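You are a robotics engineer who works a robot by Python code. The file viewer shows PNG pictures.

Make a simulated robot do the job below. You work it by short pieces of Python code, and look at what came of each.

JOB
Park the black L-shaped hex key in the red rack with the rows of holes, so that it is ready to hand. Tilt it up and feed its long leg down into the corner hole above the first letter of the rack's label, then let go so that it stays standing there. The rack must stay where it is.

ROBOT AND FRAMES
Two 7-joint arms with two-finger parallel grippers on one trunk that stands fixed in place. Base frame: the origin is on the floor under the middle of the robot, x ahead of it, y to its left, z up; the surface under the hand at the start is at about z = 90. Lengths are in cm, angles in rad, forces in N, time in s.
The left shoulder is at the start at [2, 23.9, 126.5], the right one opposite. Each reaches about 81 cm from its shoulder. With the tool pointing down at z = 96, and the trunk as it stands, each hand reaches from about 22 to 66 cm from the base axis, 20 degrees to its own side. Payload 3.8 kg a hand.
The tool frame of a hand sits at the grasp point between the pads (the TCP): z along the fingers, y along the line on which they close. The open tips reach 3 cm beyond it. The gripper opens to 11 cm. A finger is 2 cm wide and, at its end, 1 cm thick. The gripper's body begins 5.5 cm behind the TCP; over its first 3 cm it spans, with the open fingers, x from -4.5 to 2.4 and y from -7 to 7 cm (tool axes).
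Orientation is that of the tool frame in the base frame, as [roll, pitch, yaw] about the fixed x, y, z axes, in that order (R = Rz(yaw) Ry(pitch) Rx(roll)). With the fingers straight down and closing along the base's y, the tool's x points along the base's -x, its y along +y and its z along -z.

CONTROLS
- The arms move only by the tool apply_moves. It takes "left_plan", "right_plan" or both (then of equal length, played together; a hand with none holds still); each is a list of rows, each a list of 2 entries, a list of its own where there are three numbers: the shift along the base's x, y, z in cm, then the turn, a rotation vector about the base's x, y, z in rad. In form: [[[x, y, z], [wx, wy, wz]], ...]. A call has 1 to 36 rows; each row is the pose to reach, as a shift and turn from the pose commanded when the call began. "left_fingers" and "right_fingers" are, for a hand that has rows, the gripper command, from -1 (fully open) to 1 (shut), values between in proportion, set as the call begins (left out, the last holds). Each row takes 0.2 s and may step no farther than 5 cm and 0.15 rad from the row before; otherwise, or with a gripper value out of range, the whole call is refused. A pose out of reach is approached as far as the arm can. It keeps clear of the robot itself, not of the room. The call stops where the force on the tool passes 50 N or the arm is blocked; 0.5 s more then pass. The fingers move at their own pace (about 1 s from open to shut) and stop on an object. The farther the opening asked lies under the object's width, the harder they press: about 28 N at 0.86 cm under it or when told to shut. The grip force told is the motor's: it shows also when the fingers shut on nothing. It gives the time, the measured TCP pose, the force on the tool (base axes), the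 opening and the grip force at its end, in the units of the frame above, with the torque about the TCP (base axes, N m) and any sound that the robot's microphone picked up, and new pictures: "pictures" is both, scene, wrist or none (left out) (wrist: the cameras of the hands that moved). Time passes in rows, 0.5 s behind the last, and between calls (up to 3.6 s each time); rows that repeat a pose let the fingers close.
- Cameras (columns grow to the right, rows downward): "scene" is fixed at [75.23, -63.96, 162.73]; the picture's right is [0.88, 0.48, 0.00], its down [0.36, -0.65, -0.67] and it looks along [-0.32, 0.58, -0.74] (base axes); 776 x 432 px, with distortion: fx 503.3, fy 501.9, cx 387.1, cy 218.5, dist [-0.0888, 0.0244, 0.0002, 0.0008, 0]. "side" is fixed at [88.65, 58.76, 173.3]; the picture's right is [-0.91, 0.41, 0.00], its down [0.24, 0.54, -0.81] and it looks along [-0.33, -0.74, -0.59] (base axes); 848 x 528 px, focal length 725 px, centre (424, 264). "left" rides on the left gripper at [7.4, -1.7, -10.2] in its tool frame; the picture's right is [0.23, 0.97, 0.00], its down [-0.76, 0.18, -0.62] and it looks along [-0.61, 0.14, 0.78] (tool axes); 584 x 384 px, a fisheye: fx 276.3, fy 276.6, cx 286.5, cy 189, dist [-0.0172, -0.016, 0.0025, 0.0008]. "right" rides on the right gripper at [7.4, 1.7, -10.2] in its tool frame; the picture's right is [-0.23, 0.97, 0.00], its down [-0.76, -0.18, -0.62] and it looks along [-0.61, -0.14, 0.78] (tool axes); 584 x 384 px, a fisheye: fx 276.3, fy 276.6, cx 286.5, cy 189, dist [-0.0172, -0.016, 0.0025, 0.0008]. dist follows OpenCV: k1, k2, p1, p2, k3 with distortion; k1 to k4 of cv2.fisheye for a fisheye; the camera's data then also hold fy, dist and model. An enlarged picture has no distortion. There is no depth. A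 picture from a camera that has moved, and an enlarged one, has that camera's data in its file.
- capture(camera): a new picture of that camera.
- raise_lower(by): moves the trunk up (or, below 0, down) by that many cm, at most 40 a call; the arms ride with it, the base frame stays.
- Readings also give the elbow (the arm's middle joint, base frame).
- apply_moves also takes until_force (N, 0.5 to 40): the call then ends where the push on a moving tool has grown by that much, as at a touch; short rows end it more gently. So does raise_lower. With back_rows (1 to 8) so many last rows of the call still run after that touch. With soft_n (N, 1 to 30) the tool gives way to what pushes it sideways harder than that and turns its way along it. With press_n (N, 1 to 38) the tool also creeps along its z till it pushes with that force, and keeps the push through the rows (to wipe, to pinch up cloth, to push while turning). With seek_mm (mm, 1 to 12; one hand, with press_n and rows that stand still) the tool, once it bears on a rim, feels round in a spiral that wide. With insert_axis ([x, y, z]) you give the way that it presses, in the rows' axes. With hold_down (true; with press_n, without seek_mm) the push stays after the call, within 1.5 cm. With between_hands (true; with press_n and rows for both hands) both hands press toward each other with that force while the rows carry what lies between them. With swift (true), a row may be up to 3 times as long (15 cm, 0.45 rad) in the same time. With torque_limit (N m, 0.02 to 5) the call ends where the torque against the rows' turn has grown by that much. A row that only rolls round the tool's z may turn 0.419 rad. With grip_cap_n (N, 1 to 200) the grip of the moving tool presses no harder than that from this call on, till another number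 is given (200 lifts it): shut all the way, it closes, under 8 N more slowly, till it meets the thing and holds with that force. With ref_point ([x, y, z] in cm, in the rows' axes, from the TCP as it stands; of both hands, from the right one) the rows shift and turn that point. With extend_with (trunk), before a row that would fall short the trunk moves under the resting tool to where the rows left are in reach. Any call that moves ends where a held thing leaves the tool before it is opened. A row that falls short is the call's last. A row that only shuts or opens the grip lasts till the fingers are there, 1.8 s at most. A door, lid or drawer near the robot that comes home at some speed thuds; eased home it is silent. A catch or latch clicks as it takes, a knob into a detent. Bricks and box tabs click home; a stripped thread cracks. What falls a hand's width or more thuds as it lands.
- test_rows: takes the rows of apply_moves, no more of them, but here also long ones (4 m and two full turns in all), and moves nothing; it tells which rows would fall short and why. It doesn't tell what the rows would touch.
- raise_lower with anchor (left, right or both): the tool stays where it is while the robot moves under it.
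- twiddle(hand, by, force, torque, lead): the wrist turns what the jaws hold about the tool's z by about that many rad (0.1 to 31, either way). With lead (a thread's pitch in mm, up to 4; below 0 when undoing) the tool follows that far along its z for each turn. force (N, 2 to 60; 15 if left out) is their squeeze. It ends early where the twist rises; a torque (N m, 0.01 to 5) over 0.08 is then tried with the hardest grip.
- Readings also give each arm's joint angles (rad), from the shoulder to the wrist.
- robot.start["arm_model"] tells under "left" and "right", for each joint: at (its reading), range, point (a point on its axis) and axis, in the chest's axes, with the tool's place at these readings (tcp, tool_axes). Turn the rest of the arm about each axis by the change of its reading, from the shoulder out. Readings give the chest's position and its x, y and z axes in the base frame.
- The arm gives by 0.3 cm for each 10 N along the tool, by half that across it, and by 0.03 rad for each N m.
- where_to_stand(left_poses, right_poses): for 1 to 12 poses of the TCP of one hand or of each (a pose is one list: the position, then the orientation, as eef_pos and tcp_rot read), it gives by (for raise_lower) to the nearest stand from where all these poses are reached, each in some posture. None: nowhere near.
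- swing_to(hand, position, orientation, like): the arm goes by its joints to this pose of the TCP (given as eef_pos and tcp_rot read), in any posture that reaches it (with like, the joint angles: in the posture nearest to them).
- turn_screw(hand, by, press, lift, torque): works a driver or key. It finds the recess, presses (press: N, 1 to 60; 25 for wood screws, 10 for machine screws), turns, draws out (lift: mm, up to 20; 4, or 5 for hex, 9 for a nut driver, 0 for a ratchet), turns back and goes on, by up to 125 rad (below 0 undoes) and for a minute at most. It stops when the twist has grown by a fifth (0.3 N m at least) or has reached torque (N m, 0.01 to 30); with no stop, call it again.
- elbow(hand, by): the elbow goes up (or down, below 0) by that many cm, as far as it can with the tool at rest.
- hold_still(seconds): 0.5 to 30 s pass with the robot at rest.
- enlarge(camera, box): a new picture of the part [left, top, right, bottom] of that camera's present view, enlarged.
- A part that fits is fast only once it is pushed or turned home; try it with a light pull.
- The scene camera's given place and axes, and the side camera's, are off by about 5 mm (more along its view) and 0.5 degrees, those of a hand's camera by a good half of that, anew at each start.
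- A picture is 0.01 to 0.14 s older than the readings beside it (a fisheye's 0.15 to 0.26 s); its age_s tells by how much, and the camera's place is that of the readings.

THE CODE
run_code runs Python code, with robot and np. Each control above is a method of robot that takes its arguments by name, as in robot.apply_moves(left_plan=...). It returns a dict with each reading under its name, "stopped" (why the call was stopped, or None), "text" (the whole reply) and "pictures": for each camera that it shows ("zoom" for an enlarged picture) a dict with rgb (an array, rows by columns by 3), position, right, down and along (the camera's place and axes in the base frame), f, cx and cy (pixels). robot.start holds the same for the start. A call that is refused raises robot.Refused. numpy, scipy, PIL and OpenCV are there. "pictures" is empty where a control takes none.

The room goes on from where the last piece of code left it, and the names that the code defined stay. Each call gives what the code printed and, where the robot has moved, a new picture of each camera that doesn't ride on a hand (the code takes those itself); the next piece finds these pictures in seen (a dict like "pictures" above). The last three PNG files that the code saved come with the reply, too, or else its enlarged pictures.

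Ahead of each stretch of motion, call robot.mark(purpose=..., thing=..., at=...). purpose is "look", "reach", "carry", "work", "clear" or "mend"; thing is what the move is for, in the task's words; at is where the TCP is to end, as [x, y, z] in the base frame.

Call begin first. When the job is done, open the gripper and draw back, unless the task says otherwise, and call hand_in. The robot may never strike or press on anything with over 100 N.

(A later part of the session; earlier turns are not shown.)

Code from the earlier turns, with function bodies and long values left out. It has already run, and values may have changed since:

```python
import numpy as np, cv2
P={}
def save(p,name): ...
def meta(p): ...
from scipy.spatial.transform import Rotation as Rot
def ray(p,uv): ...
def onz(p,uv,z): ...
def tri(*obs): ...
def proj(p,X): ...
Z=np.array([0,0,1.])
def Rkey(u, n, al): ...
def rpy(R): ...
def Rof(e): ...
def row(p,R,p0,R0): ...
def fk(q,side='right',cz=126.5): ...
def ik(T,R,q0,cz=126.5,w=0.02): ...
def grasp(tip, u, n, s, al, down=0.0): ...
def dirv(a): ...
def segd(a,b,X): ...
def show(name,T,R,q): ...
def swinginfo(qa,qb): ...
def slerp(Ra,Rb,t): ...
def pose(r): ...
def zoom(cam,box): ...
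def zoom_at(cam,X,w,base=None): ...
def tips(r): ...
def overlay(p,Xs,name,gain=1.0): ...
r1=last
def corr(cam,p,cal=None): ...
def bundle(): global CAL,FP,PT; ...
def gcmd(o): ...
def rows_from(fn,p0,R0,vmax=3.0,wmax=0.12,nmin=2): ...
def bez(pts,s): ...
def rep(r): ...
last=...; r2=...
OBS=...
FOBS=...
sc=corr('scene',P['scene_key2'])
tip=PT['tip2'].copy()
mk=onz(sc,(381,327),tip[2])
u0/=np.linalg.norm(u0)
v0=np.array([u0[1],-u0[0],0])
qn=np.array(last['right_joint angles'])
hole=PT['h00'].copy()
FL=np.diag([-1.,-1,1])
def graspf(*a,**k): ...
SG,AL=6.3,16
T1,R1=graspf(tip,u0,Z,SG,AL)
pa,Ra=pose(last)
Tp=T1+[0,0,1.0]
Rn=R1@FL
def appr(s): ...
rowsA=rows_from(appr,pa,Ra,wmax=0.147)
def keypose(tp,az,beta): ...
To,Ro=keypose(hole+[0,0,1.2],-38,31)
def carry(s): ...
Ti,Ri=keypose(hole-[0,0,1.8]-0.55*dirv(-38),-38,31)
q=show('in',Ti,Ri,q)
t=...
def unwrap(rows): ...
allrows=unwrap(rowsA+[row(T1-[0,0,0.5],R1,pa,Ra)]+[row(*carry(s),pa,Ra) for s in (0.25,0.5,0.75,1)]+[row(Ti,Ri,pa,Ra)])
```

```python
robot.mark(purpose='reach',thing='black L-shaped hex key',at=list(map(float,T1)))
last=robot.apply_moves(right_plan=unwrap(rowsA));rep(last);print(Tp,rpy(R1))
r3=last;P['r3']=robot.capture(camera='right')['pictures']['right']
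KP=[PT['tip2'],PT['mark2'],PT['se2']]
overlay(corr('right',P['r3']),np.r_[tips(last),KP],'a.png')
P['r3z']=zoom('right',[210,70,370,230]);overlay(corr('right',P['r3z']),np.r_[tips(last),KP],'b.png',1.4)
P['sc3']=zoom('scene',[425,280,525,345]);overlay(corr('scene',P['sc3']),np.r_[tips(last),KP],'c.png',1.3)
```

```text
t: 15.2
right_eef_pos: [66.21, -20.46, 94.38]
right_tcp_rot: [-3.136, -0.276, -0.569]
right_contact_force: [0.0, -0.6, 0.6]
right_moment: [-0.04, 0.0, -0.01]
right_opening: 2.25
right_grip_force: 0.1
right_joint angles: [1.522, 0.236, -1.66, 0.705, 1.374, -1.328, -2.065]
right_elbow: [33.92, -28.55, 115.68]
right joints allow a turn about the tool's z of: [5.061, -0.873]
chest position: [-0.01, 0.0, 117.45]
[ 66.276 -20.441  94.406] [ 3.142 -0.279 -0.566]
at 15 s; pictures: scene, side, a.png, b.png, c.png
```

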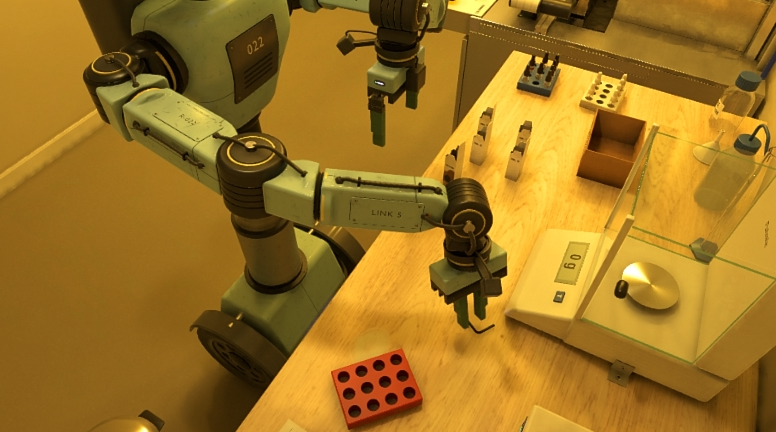

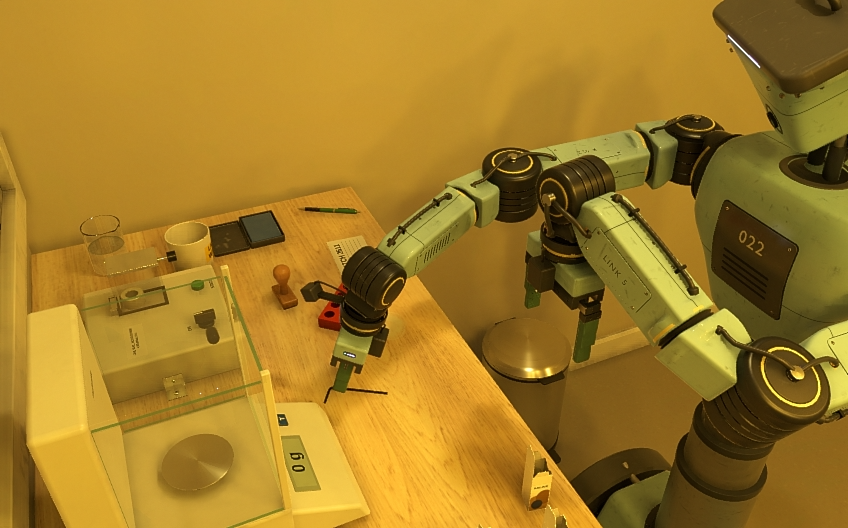

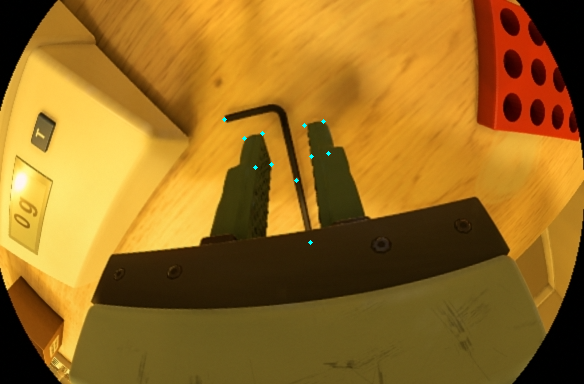

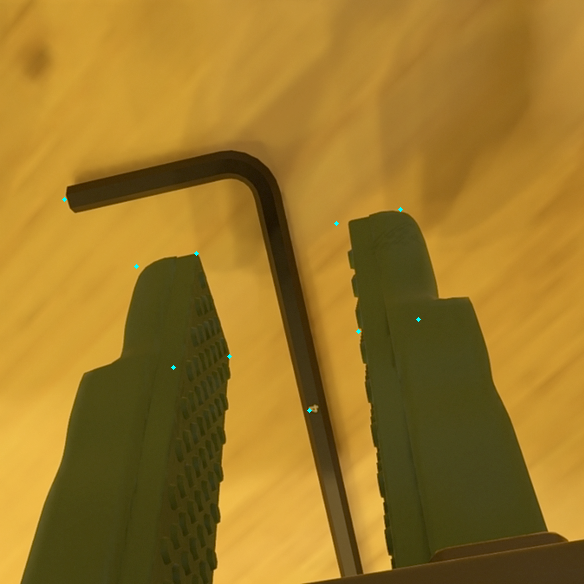

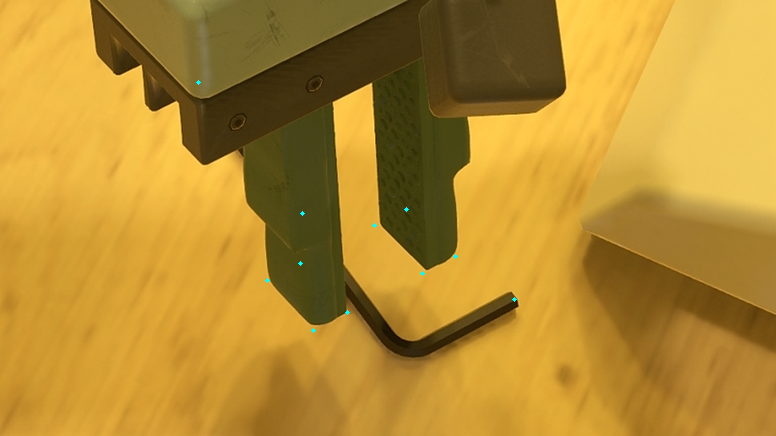

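```python
rows=[[[0.03,0.0,-d],[0,0,0]] for d in (0.45,0.8,1.0,1.1,1.2,1.3,1.4,1.5,1.6,1.7)]
last=robot.apply_moves(right_plan=rows,right_fingers=gcmd(1.6),until_force=3);rep(last)
P['si4']=zoom('side',[305,360,405,420]);overlay(P['si4'],None,'a.png',1.4)
P['sc4']=zoom('scene',[425,280,525,345]);overlay(P['sc4'],None,'b.png',1.3)
```

```text
t: 17.4
right_eef_pos: [66.07, -20.39, 93.16]
right_tcp_rot: [-3.136, -0.276, -0.569]
right_contact_force: [-1.0, -0.8, -0.1]
right_moment: [-0.02, -0.02, 0.04]
right_opening: 1.57
right_grip_force: 0.3
right_joint angles: [1.501, 0.234, -1.658, 0.705, 1.361, -1.312, -2.056]
right_elbow: [34.06, -28.59, 115.07]
right joints allow a turn about the tool's z of: [5.061, -0.873]
chest position: [-0.02, -0.01, 117.45]
stopped in row 8 (right hand): the force on the tool changed by as much as was asked; the commanded pose now lies on the row's line, as far along as the tool got
at 17 s; pictures: scene, side, a.png, b.png
```

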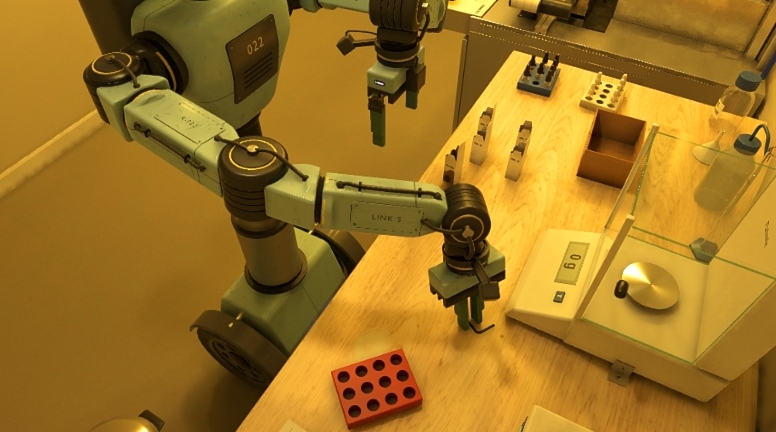

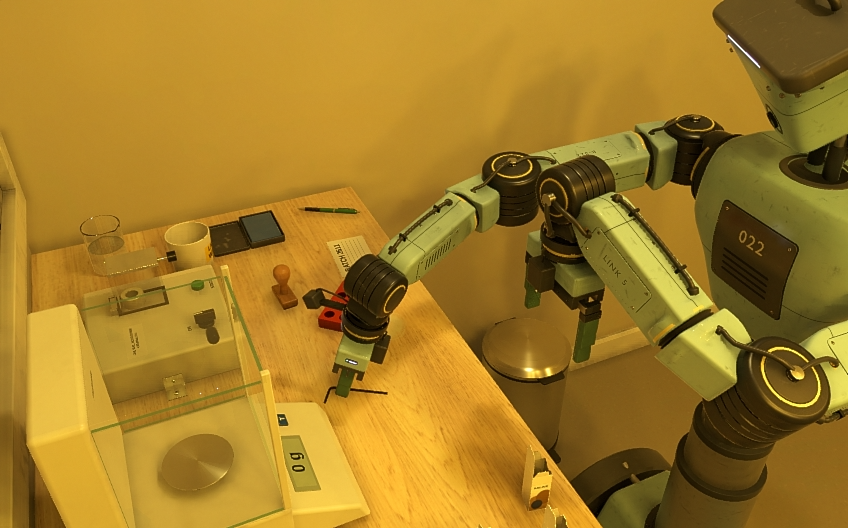

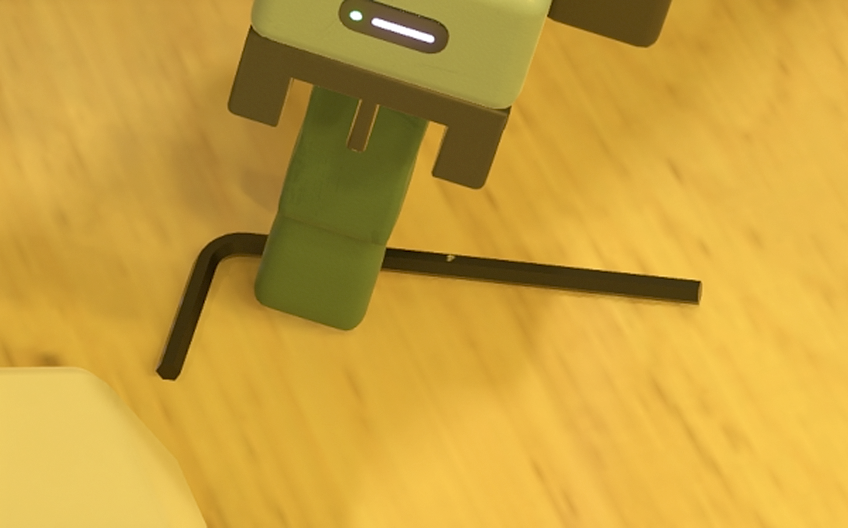

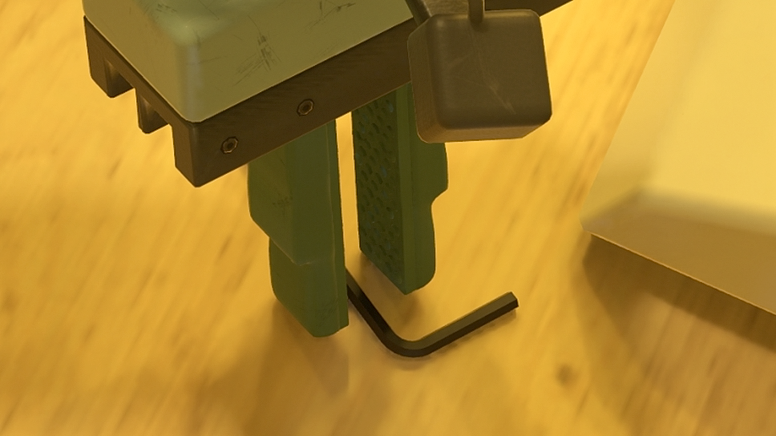

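```python
last=robot.apply_moves(right_plan=[[[0,0,0],[0,0,0]]],right_fingers=1);rep(last);rg=last
P['si5']=zoom('side',[305,360,405,420]);overlay(P['si5'],None,'a.png',1.4)
P['sc5']=zoom('scene',[425,280,525,345]);overlay(P['sc5'],None,'b.png',1.3)
P['r5z']=zoom('right',[210,70,370,230]);overlay(corr('right',P['r5z']),KP,'c.png',1.4)
```

```text
t: 18.1
right_eef_pos: [66.13, -20.49, 93.2]
right_tcp_rot: [-3.136, -0.276, -0.569]
right_contact_force: [0.6, 0.0, 0.7]
right_mean force: [0.16, -0.23, 0.08]
right_moment: [0.02, -0.01, 0.02]
right_opening: 0.34
right_grip_force: 28.3
right_joint angles: [1.501, 0.234, -1.658, 0.702, 1.363, -1.311, -2.059]
right_elbow: [34.06, -28.59, 115.07]
right joints allow a turn about the tool's z of: [5.061, -0.873]
chest position: [-0.01, -0.01, 117.45]
at 18 s; pictures: scene, side, a.png, b.png, c.png
```

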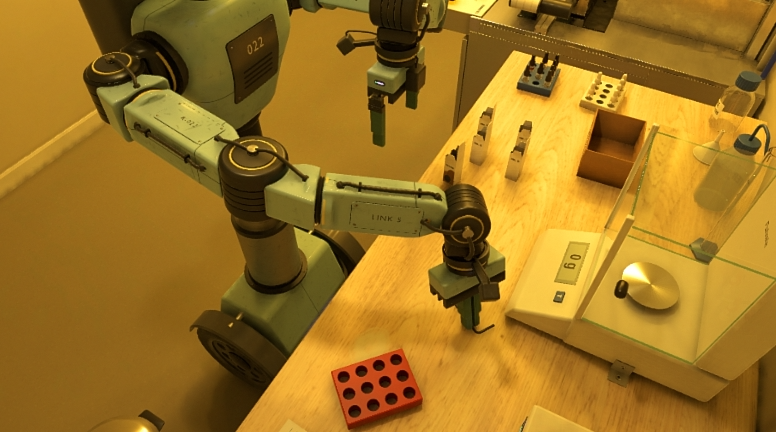

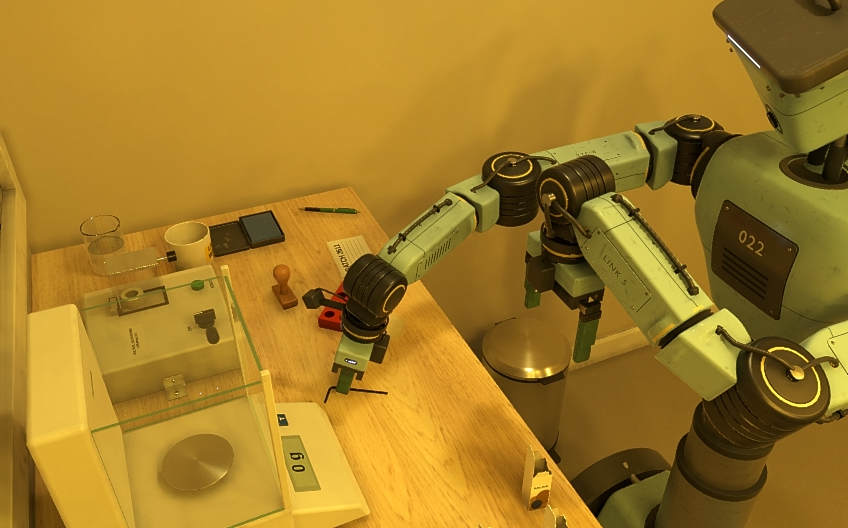

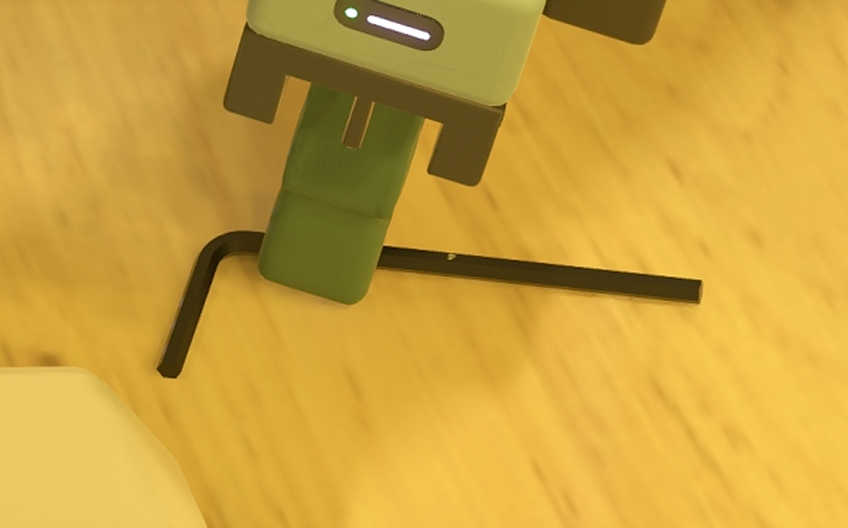

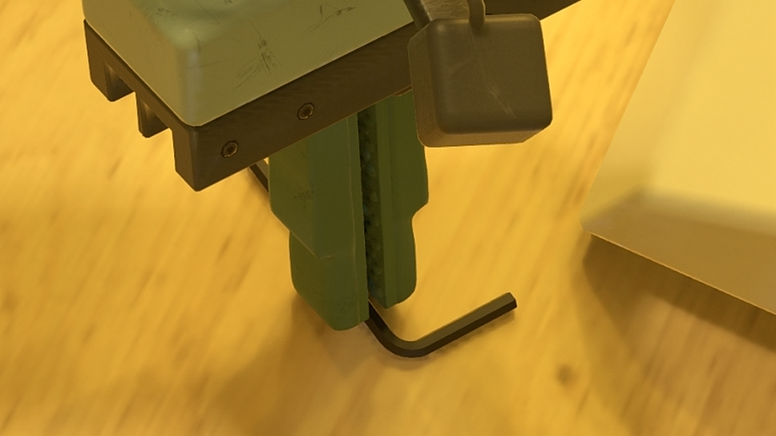

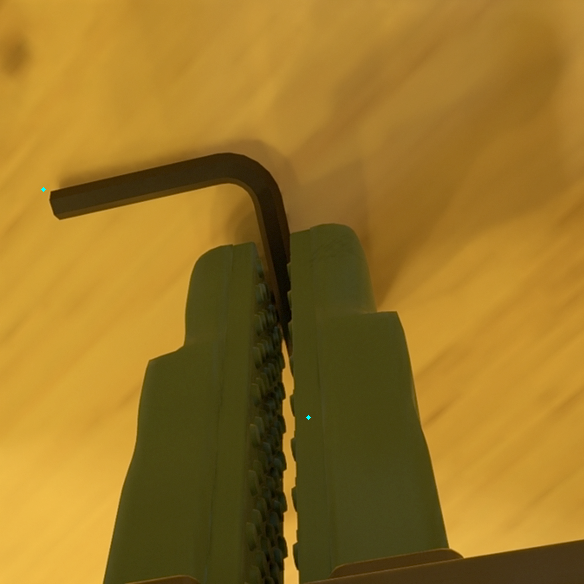

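```python
pa,Ra=pose(last)
tipT=Ra.T@(tip-pa);uT=Ra.T@u0;seT=Ra.T@(PT['se2']-pa);mkT=Ra.T@(PT['mark2']-pa);print(tipT,uT)
AZ=-38
_,Ro=keypose(hole,AZ,31)
tp_end=hole+[0,0,1.0]
def carry(s):
    R=slerp(Ra,Ro,np.clip((s-0.06)/0.86,0,1))
    tp=bez([tip,tip+[0,0,6],tp_end+[0,0,4],tp_end],s)
    return tp-R@tipT,R
rows=rows_from(carry,pa,Ra,vmax=1.8,wmax=0.11)
t=robot.test_rows(right_plan=rows);print(len(rows),t['text'])
if t['text'].startswith('every'):
    robot.mark(purpose='carry',thing='black L-shaped hex key',at=list(map(float,carry(1)[0])))
    last=robot.apply_moves(right_plan=rows);rep(last);print(carry(1)[0],rpy(Ro));r6=last
    def keypts(r):
        T,R=pose(r);return np.array([T+R@x for x in (tipT,mkT,seT,tipT-9.3*uT)])
    KK=np.r_[keypts(last),hole[None]];print(KK)
    P['si6']=zoom_at('side',hole+[2,-1,4],110);overlay(corr('side',P['si6']),KK,'a.png',1.4)
    P['sc6']=zoom_at('scene',hole+[1,0,3],110);overlay(corr('scene',P['sc6']),KK,'b.png',1.3)
    P['r6z']=zoom('right',[210,70,370,230]);overlay(corr('right',P['r6z']),KK,'c.png',1.4)
```

```text
[-6.902 -0.094  1.116] [-0.962  0.002 -0.273]
17 every row is in reach
t: 22.0
right_eef_pos: [60.03, -33.81, 100.12]
right_tcp_rot: [3.127, -1.306, -0.649]
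right_contact_force: [0.5, -0.7, -0.2]
right_moment: [0.03, 0.02, -0.02]
right_opening: 0.34
right_grip_force: 28.2
right_joint angles: [1.628, 0.723, -2.04, 1.705, 0.255, -1.52, -1.14]
right_elbow: [27.99, -43.31, 117.63]
right joints allow a turn about the tool's z of: [5.76, -2.094]
chest position: [-0.11, 0.0, 117.55]
[ 59.974 -33.774 100.168] [ 3.142 -1.309 -0.663]
[[ 59.496 -33.308  93.166]
 [ 61.271 -34.634  97.357]
 [ 65.382 -33.548 101.108]
 [ 63.297 -36.22  101.139]
 [ 59.474 -33.264  92.212]]
at 22 s; pictures: scene, side, a.png, b.png, c.png
```

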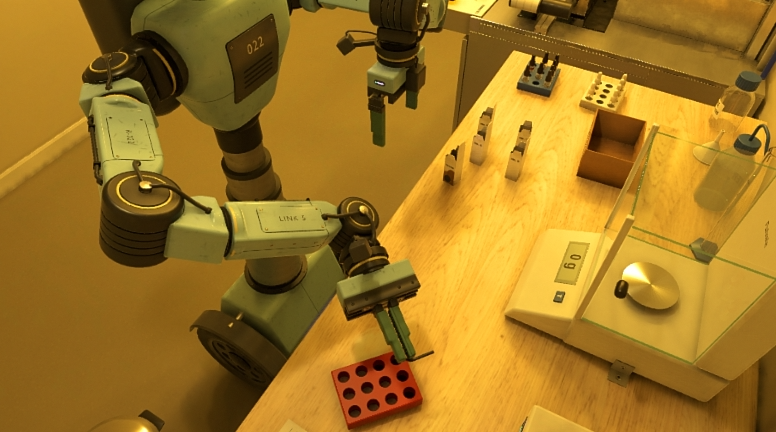

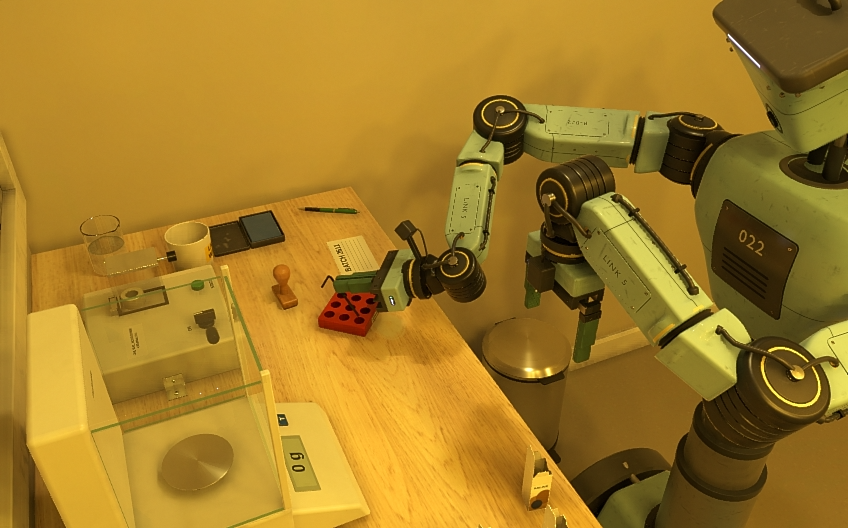

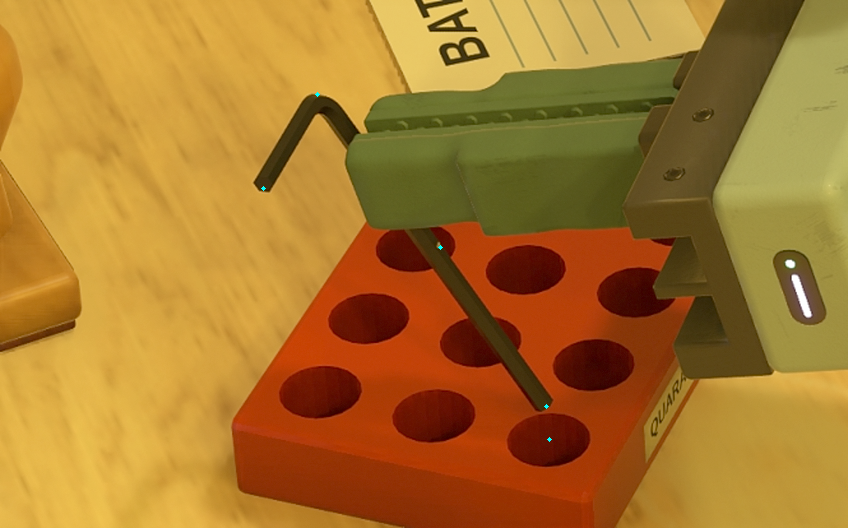

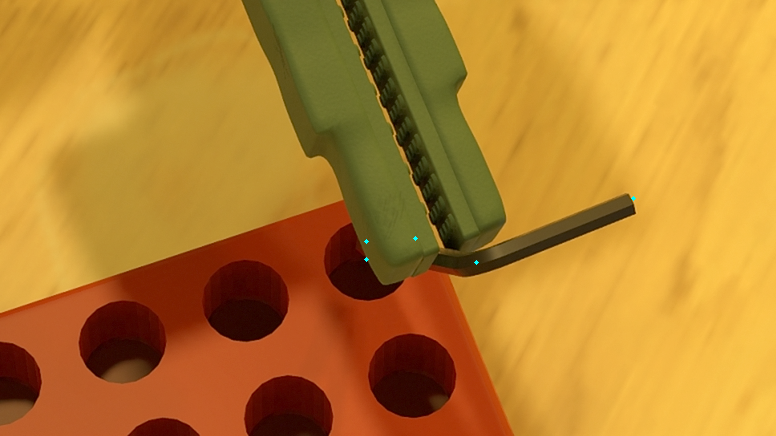

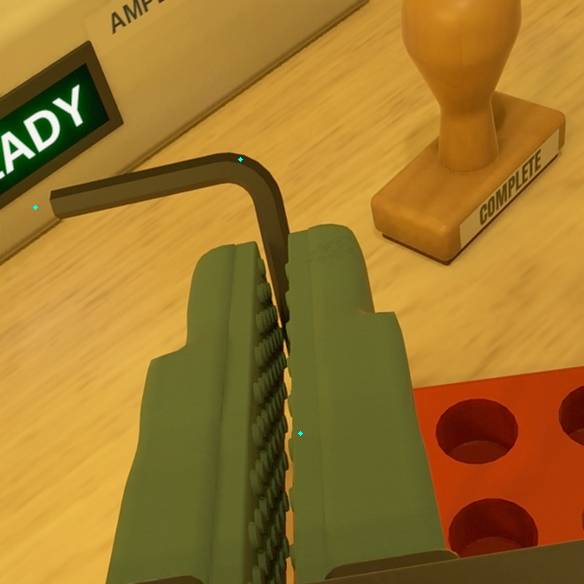

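```python
pa,Ra=pose(last)
si=corr('side',P['si6']);sc=corr('scene',P['sc6'])
se_m,e=tri((si,(262,186)),(sc,(632,204)));print('short end measured',se_m,e,'predicted',KK[2])
tipT2=tipT.copy();tipT2[1]=0
tp=pa+Ra@tipT2;o,d=ray(si,(543,403));tp_m=o+d*((tp-o)@d);print('tip',tp,tp_m)
tp=(tp+tp_m)/2;tipT2=Ra.T@(tp-pa)
a=dirv(-39);_,Ri=keypose(hole,-39,33)
tp_in=hole-[0,0,1.72]-0.59*a
def feed(s):
    R=slerp(Ra,Ri,s);return bez([tp,hole-[0,0,0.4]-0.1*a,tp_in],s)-R@tipT2,R
rows=rows_from(feed,pa,Ra,vmax=0.45)
robot.mark(purpose='carry',thing='black L-shaped hex key into the corner hole',at=list(map(float,feed(1)[0])))
last=robot.apply_moves(right_plan=rows,until_force=3);rep(last);print(feed(1)[0],rpy(Ri))
tipT=tipT2;KK=np.r_[keypts(last),[PT[f'h{i}{j}'] for i in range(3) for j in range(4)]];print(KK[0],tp_in)
P['si7']=zoom_at('side',hole+[2,-1,3],110);overlay(corr('side',P['si7']),KK,'a.png',1.4)
P['sc7']=zoom_at('scene',hole+[1,-1,2],110);overlay(corr('scene',P['sc7']),KK,'b.png',1.3)
P['r7z']=zoom('right',[210,70,370,230]);overlay(corr('right',P['r7z']),None,'c.png',1.4)
```

```text
short end measured [ 65.391 -33.656 101.065] [0.019, 0.019] predicted [ 65.382 -33.548 101.108]
tip [ 59.439 -33.382  93.166] [ 59.514 -33.413  93.175]
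t: 23.9
right_eef_pos: [59.81, -33.46, 97.39]
right_tcp_rot: [3.141, -1.278, -0.678]
right_contact_force: [0.6, -0.2, 0.2]
right_moment: [0.02, 0.03, -0.03]
right_opening: 0.34
right_grip_force: 28.7
right_joint angles: [1.576, 0.7, -2.035, 1.677, 0.257, -1.525, -1.105]
right_elbow: [28.23, -42.29, 116.33]
right joints allow a turn about the tool's z of: [5.585, -2.269]
chest position: [-0.1, 0.0, 117.55]
[ 59.717 -33.474  97.415] [ 3.142 -1.274 -0.681]
[ 59.127 -32.897  90.463] [ 59.015 -32.892  90.492]
at 24 s; pictures: scene, side, a.png, b.png, c.png
```

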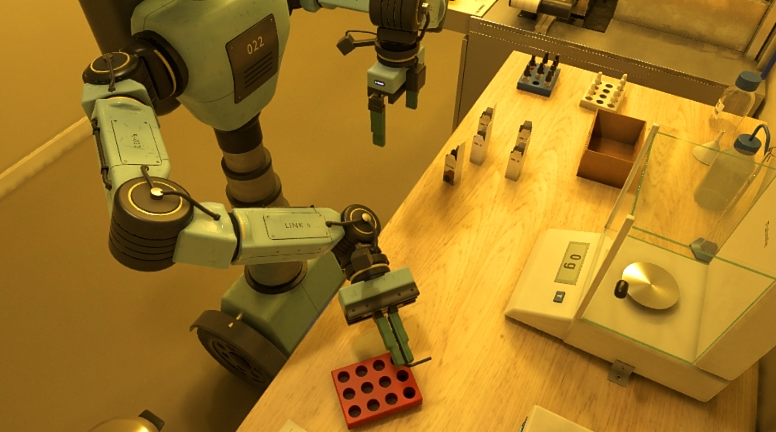

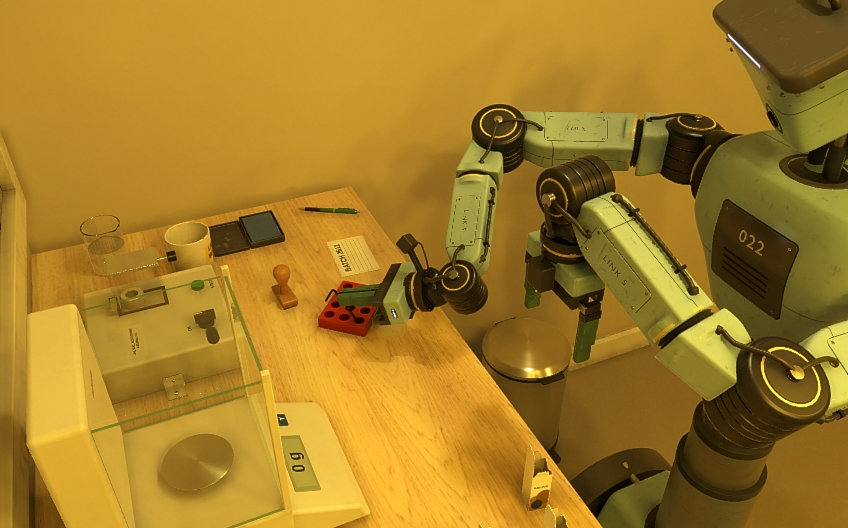

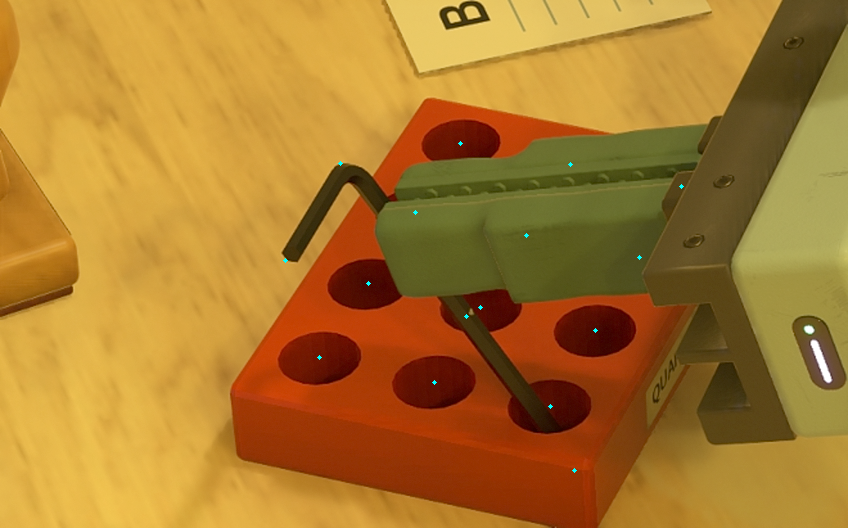

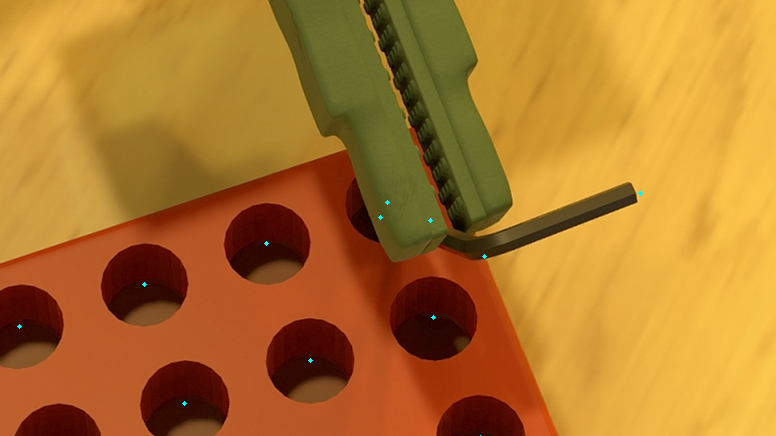

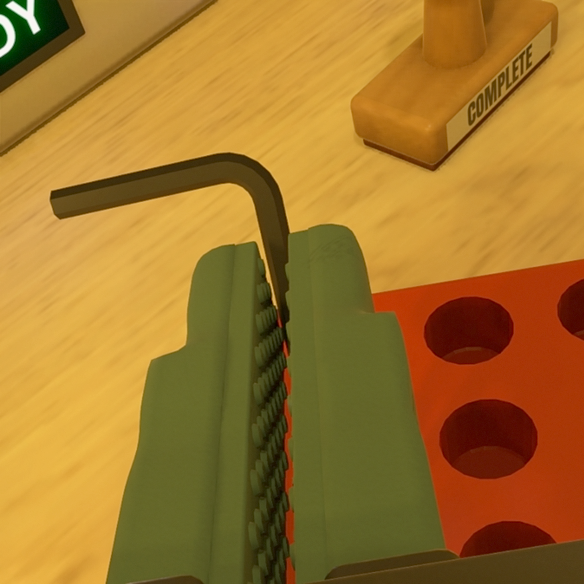

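```python
pa,Ra=pose(last)
Tc=pa-8*Ra[:,2]+[0,-3,6]
robot.mark(purpose='clear',thing='black L-shaped hex key',at=list(map(float,Tc)))
last=robot.apply_moves(right_plan=[[[0,0,0],[0,0,0]]],right_fingers=gcmd(3.0));rep(last)
HH=[PT[f'h{i}{j}'] for i in range(3) for j in range(4)]
P['si8']=zoom_at('side',hole+[2,-1,3],110);overlay(corr('side',P['si8']),HH,'a.png',1.4)
P['sc8']=zoom_at('scene',hole+[1,-1,2],130);overlay(corr('scene',P['sc8']),HH,'b.png',1.3)
P['r8']=robot.capture(camera='right')['pictures']['right'];overlay(P['r8'],None,'c.png',1.2)
```

```text
t: 24.5
right_eef_pos: [59.8, -33.46, 97.39]
right_tcp_rot: [3.141, -1.278, -0.678]
right_contact_force: [0.6, -0.9, 0.6]
right_mean force: [-0.02, -0.54, 0.24]
right_moment: [0.01, 0.04, 0.04]
right_opening: 2.97
right_grip_force: 0.0
right_joint angles: [1.576, 0.7, -2.035, 1.677, 0.257, -1.525, -1.105]
right_elbow: [28.23, -42.29, 116.33]
right joints allow a turn about the tool's z of: [5.585, -2.269]
chest position: [-0.1, 0.0, 117.55]
at 25 s; pictures: scene, side, a.png, b.png, c.png
```

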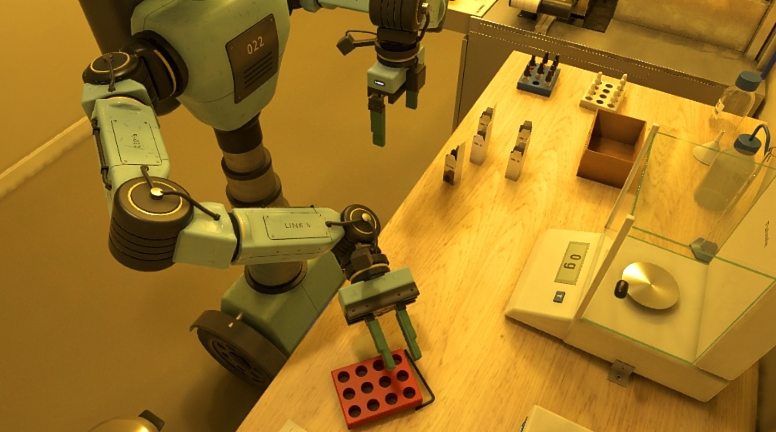

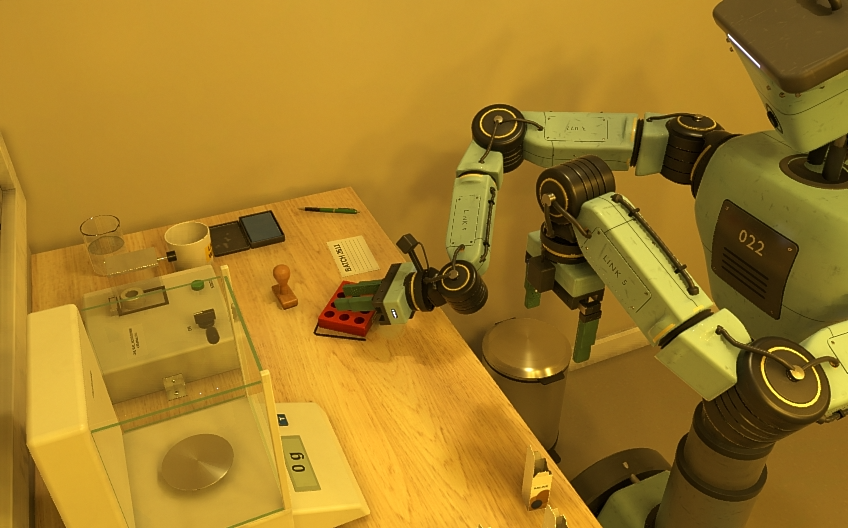

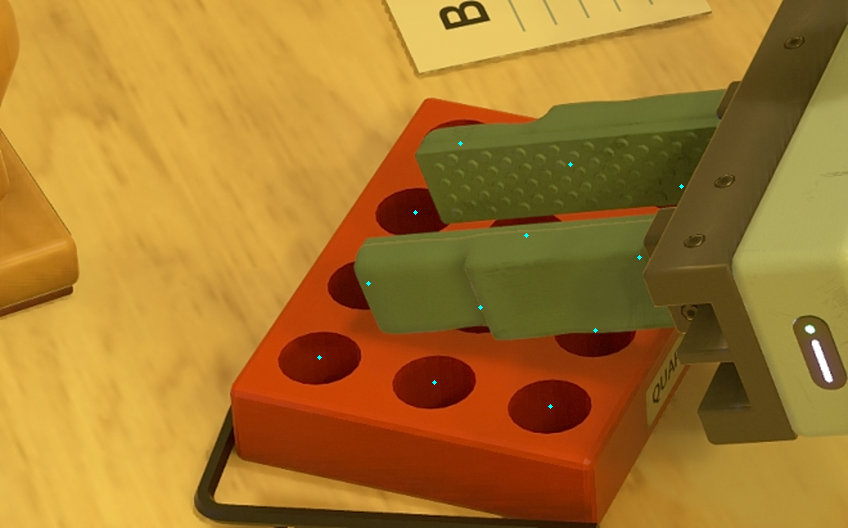

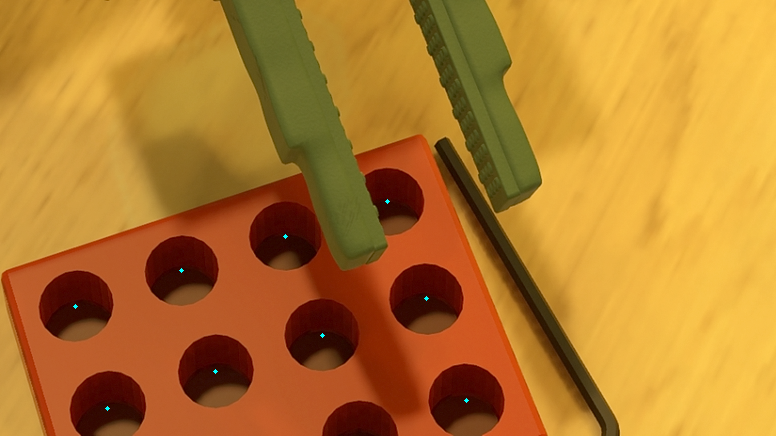

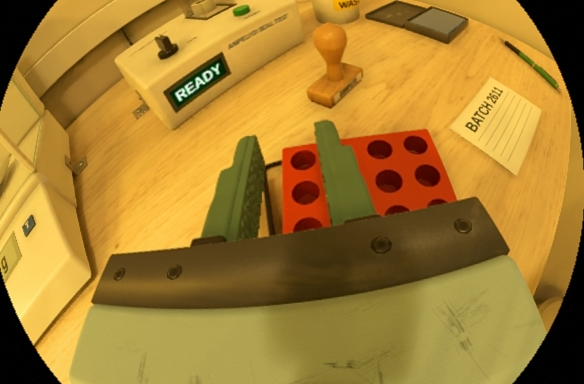

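```python
kc=np.array([64,-35,90.2])
P['si9']=zoom_at('side',kc,90);overlay(P['si9'],None,'a.png',1.4)
P['sc9']=zoom('scene',[360,340,480,420]);overlay(P['sc9'],None,'b.png',1.3)
P['r9z']=zoom('right',[250,130,350,230]);overlay(P['r9z'],None,'c.png',1.8);r9=last
```

```text
at 25 s; pictures: a.png, b.png, c.png
```

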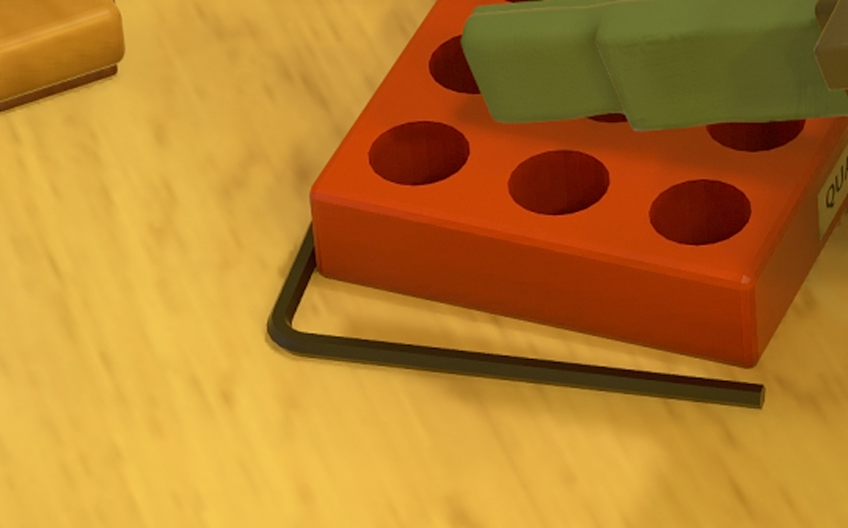

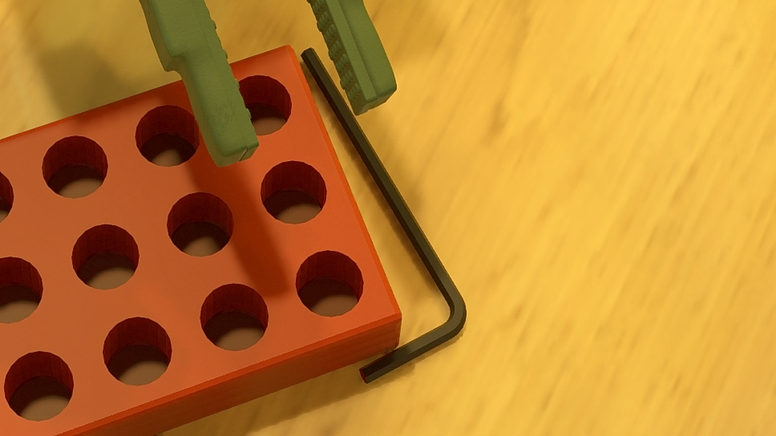

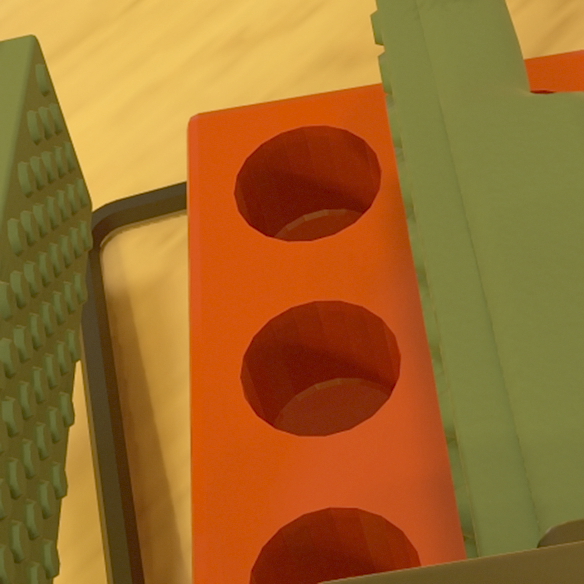

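```python
si=corr('side',P['si9']);sc=corr('scene',P['sc9'])
tip,e=tri((si,(762,396)),(sc,(307,52)));print('tip',tip,e)
mk=onz(sc,(450,291),tip[2]);u0=tip-mk;u0/=np.linalg.norm(u0);v0=np.array([u0[1],-u0[0],0]);print('u',u0,np.degrees(np.arctan2(u0[1],u0[0])))
se=onz(sc,(364,376),tip[2]);print('se',se,(tip-se)@u0,(se-tip)@v0)
c1=onz(si,(755,368),90.03);c2=onz(si,(318,276),90.03)
for c in (c1,c2): print('corner',c,'s',(tip-c)@u0,'gap to axis',(tip-c)@v0)

from scipy.optimize import nnls
import time
# my own rigid-body model of the key (cm, s, unit mass); body z from tip to bend, body x along the short leg
pts=[[0,0,z] for z in np.arange(0.025,8.7,0.05)]+[[0.6-0.6*np.cos(a),0,8.7+0.6*np.sin(a)] for a in np.linspace(0,np.pi/2,19)]+[[x,0,9.3] for x in np.arange(0.625,3.4,0.05)]
pts=np.array(pts);COM=pts.mean(0);d=pts-COM
IB=((d**2).sum()*np.eye(3)-d.T@d)/len(d)+0.018*np.eye(3);IBi=np.linalg.inv(IB);print('COM',COM)
def cr(a,b): return np.array([a[1]*b[2]-a[2]*b[1],a[2]*b[0]-a[0]*b[2],a[0]*b[1]-a[1]*b[0]])
HEXV=np.array([[0.231*np.cos(a),0.231*np.sin(a),0] for a in np.arange(6)*np.pi/3])
def simkey(tp,Rk,mu=0.5,tau=0.01,dimp=0.95,N=24,ap=0.95,h=1.9,shape='hex',T=1.0,dt=0.001,ph=0.0,muf=None):
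    ang=ph+np.arange(N)*2*np.pi/N;NW=np.stack([np.cos(ang),np.sin(ang),0*ang],1);TW=np.stack([-np.sin(ang),np.cos(ang),0*ang],1);RP=NW*ap+[0,0,h]
    x=tp+Rk@COM;R=Rk.copy();v=np.zeros(3);w=np.zeros(3);b=2/(dimp*tau);k=1/(dimp*tau**2);mx=0
    for it in range(int(T/dt)):
        t0=x-R@COM;ax=R[:,2];C=[]
        mx=max(mx,np.degrees(np.arccos(min(1,ax[2]))))
        if t0[2]>h or ax[2]<0.2: return ('OUT',round(it*dt,2))
        V,rad=(t0+HEXV@R.T,0.0) if shape=='hex' else ((t0+0.2*ax)[None],0.2)
        for p in V:
            if p[2]<rad: C.append((p-[0,0,rad],Z,p[2]-rad,muf or mu))
        D=ap-V@NW.T-rad;im=D.argmin(0)
        for j in np.where((D.min(0)<0)&(NW@ax<0.01))[0]: C.append((V[im[j]]+rad*NW[j],-NW[j],D[im[j],j],mu))
        n=np.cross(ax,TW);n/=np.linalg.norm(n,axis=1)[:,None]
        D=V@n.T-(RP*n).sum(1)-rad;im=D.argmin(0)
        for j in np.where((D.min(0)<0)&(NW@ax>-0.01))[0]:
            p=V[im[j]]-rad*n[j];p=p+ax*(h-p[2])/ax[2];C.append((p,n[j],D[im[j],j],mu))
        Ii=R@IBi@R.T;acc=np.r_[0,0,-981.,-Ii@cr(w,R@IB@R.T@w)]
        if C:
            J=[];r=[]
            for p,n_,dd,m_ in C:
                t1=cr(n_,np.array([0.,1,0]) if abs(n_[2])>0.9 else Z);t1/=np.linalg.norm(t1);t2=cr(n_,t1)
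                for e in (n_+m_*t1,n_-m_*t1,n_+m_*t2,n_-m_*t2): J.append(np.r_[e,cr(p-x,e)]);r.append(dd)
            J=np.array(J);MJ=np.c_[J[:,:3],J[:,3:]@Ii];A=J@MJ.T+np.eye(len(J))*(1-dimp)/dimp*2
            g=J@acc+b*(J@np.r_[v,w])+k*np.array(r)
            L=np.linalg.cholesky(A);f=nnls(L.T,-np.linalg.solve(L,g),maxiter=2000)[0];acc=acc+f@MJ
        v=v+dt*acc[:3];w=w+dt*acc[3:];x=x+dt*v;R=cv2.Rodrigues(w*dt)[0]@R
    return ('in',round(float(np.degrees(np.arccos(min(1,R[2,2])))),1),round(float(mx),1))
def kR(lean,spin=0,side=0): return (Rot.from_euler('x',side,degrees=True)*Rot.from_euler('y',lean,degrees=True)*Rot.from_euler('z',spin,degrees=True)).as_matrix()
t0=time.time()
for N in (4,8,16):
  for tau,dimp in ((0.005,0.99),(0.02,0.95)):
    print(N,tau,[(mu,simkey(np.array([-0.55,0,0.2]),kR(33,90),mu=mu,tau=tau,dimp=dimp,N=N,T=0.8)) for mu in (0.15,0.3,0.5,0.8,1.0)],round(time.time()-t0))
```

```text
tip [ 59.527 -30.187  90.2  ] [0.004, 0.004]
u [-0.834  0.552  0.   ] 146.47917848610177
se [ 65.409 -38.121  90.2  ] 9.285365947642687 -3.3662193290401374
corner [ 59.319 -31.138  90.03 ] s 0.35146165211878416 gap to axis 0.9078270051345211
corner [ 65.847 -36.912  90.03 ] s 8.982349909697222 gap to axis 2.116139918739864
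COM [0.467 0.    5.824]
4 0.005 [(0.15, ('OUT', 0.19)), (0.3, ('OUT', 0.43)), (0.5, ('in', 53.7, 54.2)), (0.8, ('in', 54.4, 54.6)), (1.0, ('in', 54.4, 54.4))] 1
4 0.02 [(0.15, ('OUT', 0.17)), (0.3, ('OUT', 0.2)), (0.5, ('OUT', 0.24)), (0.8, ('OUT', 0.57)), (1.0, ('in', 70.6, 70.6))] 1
8 0.005 [(0.15, ('OUT', 0.2)), (0.3, ('in', 43.5, 43.5)), (0.5, ('in', 42.7, 42.8)), (0.8, ('in', 42.8, 42.8)), (1.0, ('in', 43.0, 43.0))] 2
8 0.02 [(0.15, ('OUT', 0.17)), (0.3, ('OUT', 0.33)), (0.5, ('in', 52.1, 52.1)), (0.8, ('in', 48.4, 48.4)), (1.0, ('in', 46.0, 46.0))] 3
16 0.005 [(0.15, ('OUT', 0.21)), (0.3, ('in', 41.4, 41.4)), (0.5, ('in', 40.4, 41.2)), (0.8, ('in', 40.7, 41.8)), (1.0, ('in', 40.6, 42.0))] 3
16 0.02 [(0.15, ('OUT', 0.18)), (0.3, ('OUT', 0.42)), (0.5, ('in', 56.8, 56.8)), (0.8, ('in', 46.0, 46.0)), (1.0, ('in', 44.1, 44.1))] 4
at 25 s; pictures: none, as the robot has not moved
```

```python
t0=time.time()
mus=(0.15,0.2,0.3,0.5,0.8)
for shape in ('hex','cap'):
 for N in (4,16):
  for tau,dimp in ((0.005,0.999),(0.02,0.995)):
    print('---',shape,N,tau)
    kw=dict(tau=tau,dimp=dimp,N=N,shape=shape,T=1.2,dt=0.002 if tau>0.01 else 0.001)
    print(' flush      ',[simkey(np.array([0.745,0,0.03]),kR(0,0,0.3),mu=mu,**kw)[:2] for mu in mus]) if shape=='cap' else print(' flush      ',[simkey(np.array([0.715,0,0.03]),kR(0,0,0.3),mu=mu,**kw)[:2] for mu in mus])
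    print(' gap.06 s1  ',[simkey(np.array([0.67,0,0.05]),kR(0,0,1.0),mu=mu,**kw)[:2] for mu in mus])
    print(' centre     ',[simkey(np.array([0.,0,0.05]),kR(0,0,1.0),mu=mu,**kw)[:2] for mu in mus])
    print(' lean down  ',[simkey(np.array([-0.765 if shape=='hex' else -0.87,0,0.15 if shape=='hex' else 0.05]),kR(38.5 if shape=='hex' else 40,0,0.5),mu=mu,**kw)[:2] for mu in mus])
    print(' lean up    ',[simkey(np.array([-0.765 if shape=='hex' else -0.87,0,0.15 if shape=='hex' else 0.05]),kR(38.5 if shape=='hex' else 40,150,0.5),mu=mu,**kw)[:2] for mu in mus],round(time.time()-t0))
```

```text
--- hex 4 0.005
 flush       [('OUT', 0.41), ('OUT', 0.56), ('in', 1.7), ('in', 0.2), ('in', 0.2)]
 gap.06 s1   [('OUT', 0.35), ('OUT', 0.6), ('in', 42.2), ('in', 2.7), ('in', 1.5)]
 centre      [('OUT', 0.36), ('OUT', 0.56), ('in', 41.0), ('in', 40.3), ('in', 41.8)]
 lean down   [('OUT', 0.51), ('in', 40.9), ('in', 40.6), ('in', 40.6), ('in', 40.8)]
 lean up     [('OUT', 0.63), ('in', 40.4), ('in', 40.0), ('in', 39.6), ('in', 53.0)] 5
--- hex 4 0.02
 flush       [('OUT', 0.42), ('OUT', 0.56), ('in', 55.5), ('in', 1.2), ('in', 0.3)]
 gap.06 s1   [('OUT', 0.35), ('OUT', 0.42), ('OUT', 0.53), ('in', 21.8), ('in', 2.2)]
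 centre      [('OUT', 0.36), ('OUT', 0.37), ('OUT', 0.71), ('in', 46.7), ('in', 47.1)]
 lean down   [('OUT', 0.54), ('OUT', 0.79), ('in', 42.5), ('in', 41.4), ('in', 41.3)]
 lean up     [('OUT', 0.46), ('OUT', 0.61), ('OUT', 1.18), ('OUT', 0.87), ('in', 40.4)] 7
--- hex 16 0.005
 flush       [('OUT', 0.41), ('OUT', 0.55), ('in', 1.7), ('in', 0.2), ('in', 0.2)]
 gap.06 s1   [('OUT', 0.36), ('in', 69.0), ('in', 43.3), ('in', 2.7), ('in', 1.5)]
 centre      [('OUT', 0.36), ('in', 43.5), ('in', 40.6), ('in', 39.9), ('in', 41.4)]
 lean down   [('in', 41.3), ('in', 40.7), ('in', 40.2), ('in', 40.2), ('in', 40.4)]
 lean up     [('in', 41.0), ('in', 40.4), ('in', 40.0), ('in', 39.6), ('in', 40.1)] 12
--- hex 16 0.02
 flush       [('OUT', 0.42), ('OUT', 0.56), ('in', 49.2), ('in', 1.2), ('in', 0.3)]
 gap.06 s1   [('OUT', 0.35), ('OUT', 0.37), ('OUT', 0.48), ('in', 20.3), ('in', 2.2)]
 centre      [('OUT', 0.36), ('OUT', 0.38), ('in', 41.6), ('in', 42.1), ('in', 43.8)]
 lean down   [('OUT', 1.02), ('in', 41.9), ('in', 40.6), ('in', 40.4), ('in', 40.4)]
 lean up     [('OUT', 0.6), ('OUT', 0.91), ('in', 40.1), ('in', 40.2), ('in', 40.5)] 15
--- cap 4 0.005
 flush       [('OUT', 0.35), ('OUT', 0.42), ('in', 52.4), ('in', 0.9), ('in', 0.7)]
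 gap.06 s1   [('OUT', 0.31), ('OUT', 0.35), ('in', 51.1), ('in', 50.7), ('in', 71.5)]
 centre      [('OUT', 0.32), ('OUT', 0.34), ('OUT', 0.45), ('in', 43.7), ('in', 46.0)]
 lean down   [('in', 40.4), ('in', 40.3), ('in', 40.3), ('in', 40.2), ('in', 40.2)]
 lean up     [('OUT', 0.24), ('OUT', 0.25), ('OUT', 0.3), ('in', 61.7), ('in', 50.6)] 19
--- cap 4 0.02
 flush       [('OUT', 0.33), ('OUT', 0.38), ('OUT', 0.48), ('in', 11.3), ('in', 1.7)]
 gap.06 s1   [('OUT', 0.32), ('OUT', 0.33), ('in', 55.4), ('in', 60.7), ('in', 5.2)]
 centre      [('OUT', 0.32), ('OUT', 0.33), ('OUT', 0.43), ('OUT', 1.08), ('in', 51.9)]
 lean down   [('OUT', 1.07), ('in', 42.0), ('in', 40.8), ('in', 40.5), ('in', 40.5)]
 lean up     [('OUT', 0.24), ('OUT', 0.25), ('OUT', 0.26), ('OUT', 0.37), ('in', 52.1)] 21
--- cap 16 0.005
 flush       [('OUT', 0.32), ('OUT', 0.34), ('in', 43.3), ('in', 0.9), ('in', 0.7)]
 gap.06 s1   [('OUT', 0.31), ('OUT', 0.32), ('in', 43.3), ('in', 41.8), ('in', 41.7)]
 centre      [('OUT', 0.32), ('OUT', 0.32), ('in', 47.9), ('in', 42.7), ('in', 44.9)]
 lean down   [('in', 40.4), ('in', 40.3), ('in', 40.3), ('in', 40.2), ('in', 40.2)]
 lean up     [('OUT', 0.36), ('OUT', 0.47), ('in', 42.0), ('in', 40.8), ('in', 41.9)] 25
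--- cap 16 0.02
 flush       [('OUT', 0.32), ('OUT', 0.35), ('OUT', 0.89), ('in', 11.3), ('in', 1.7)]
 gap.06 s1   [('OUT', 0.31), ('OUT', 0.33), ('OUT', 0.63), ('in', 44.7), ('in', 5.2)]
 centre      [('OUT', 0.32), ('OUT', 0.33), ('in', 48.9), ('in', 46.9), ('in', 50.7)]
 lean down   [('OUT', 1.14), ('in', 42.0), ('in', 40.8), ('in', 40.5), ('in', 40.5)]
 lean up     [('OUT', 0.3), ('OUT', 0.34), ('OUT', 0.94), ('in', 45.4), ('in', 46.9)] 27
at 25 s; pictures: none, as the robot has not moved
```

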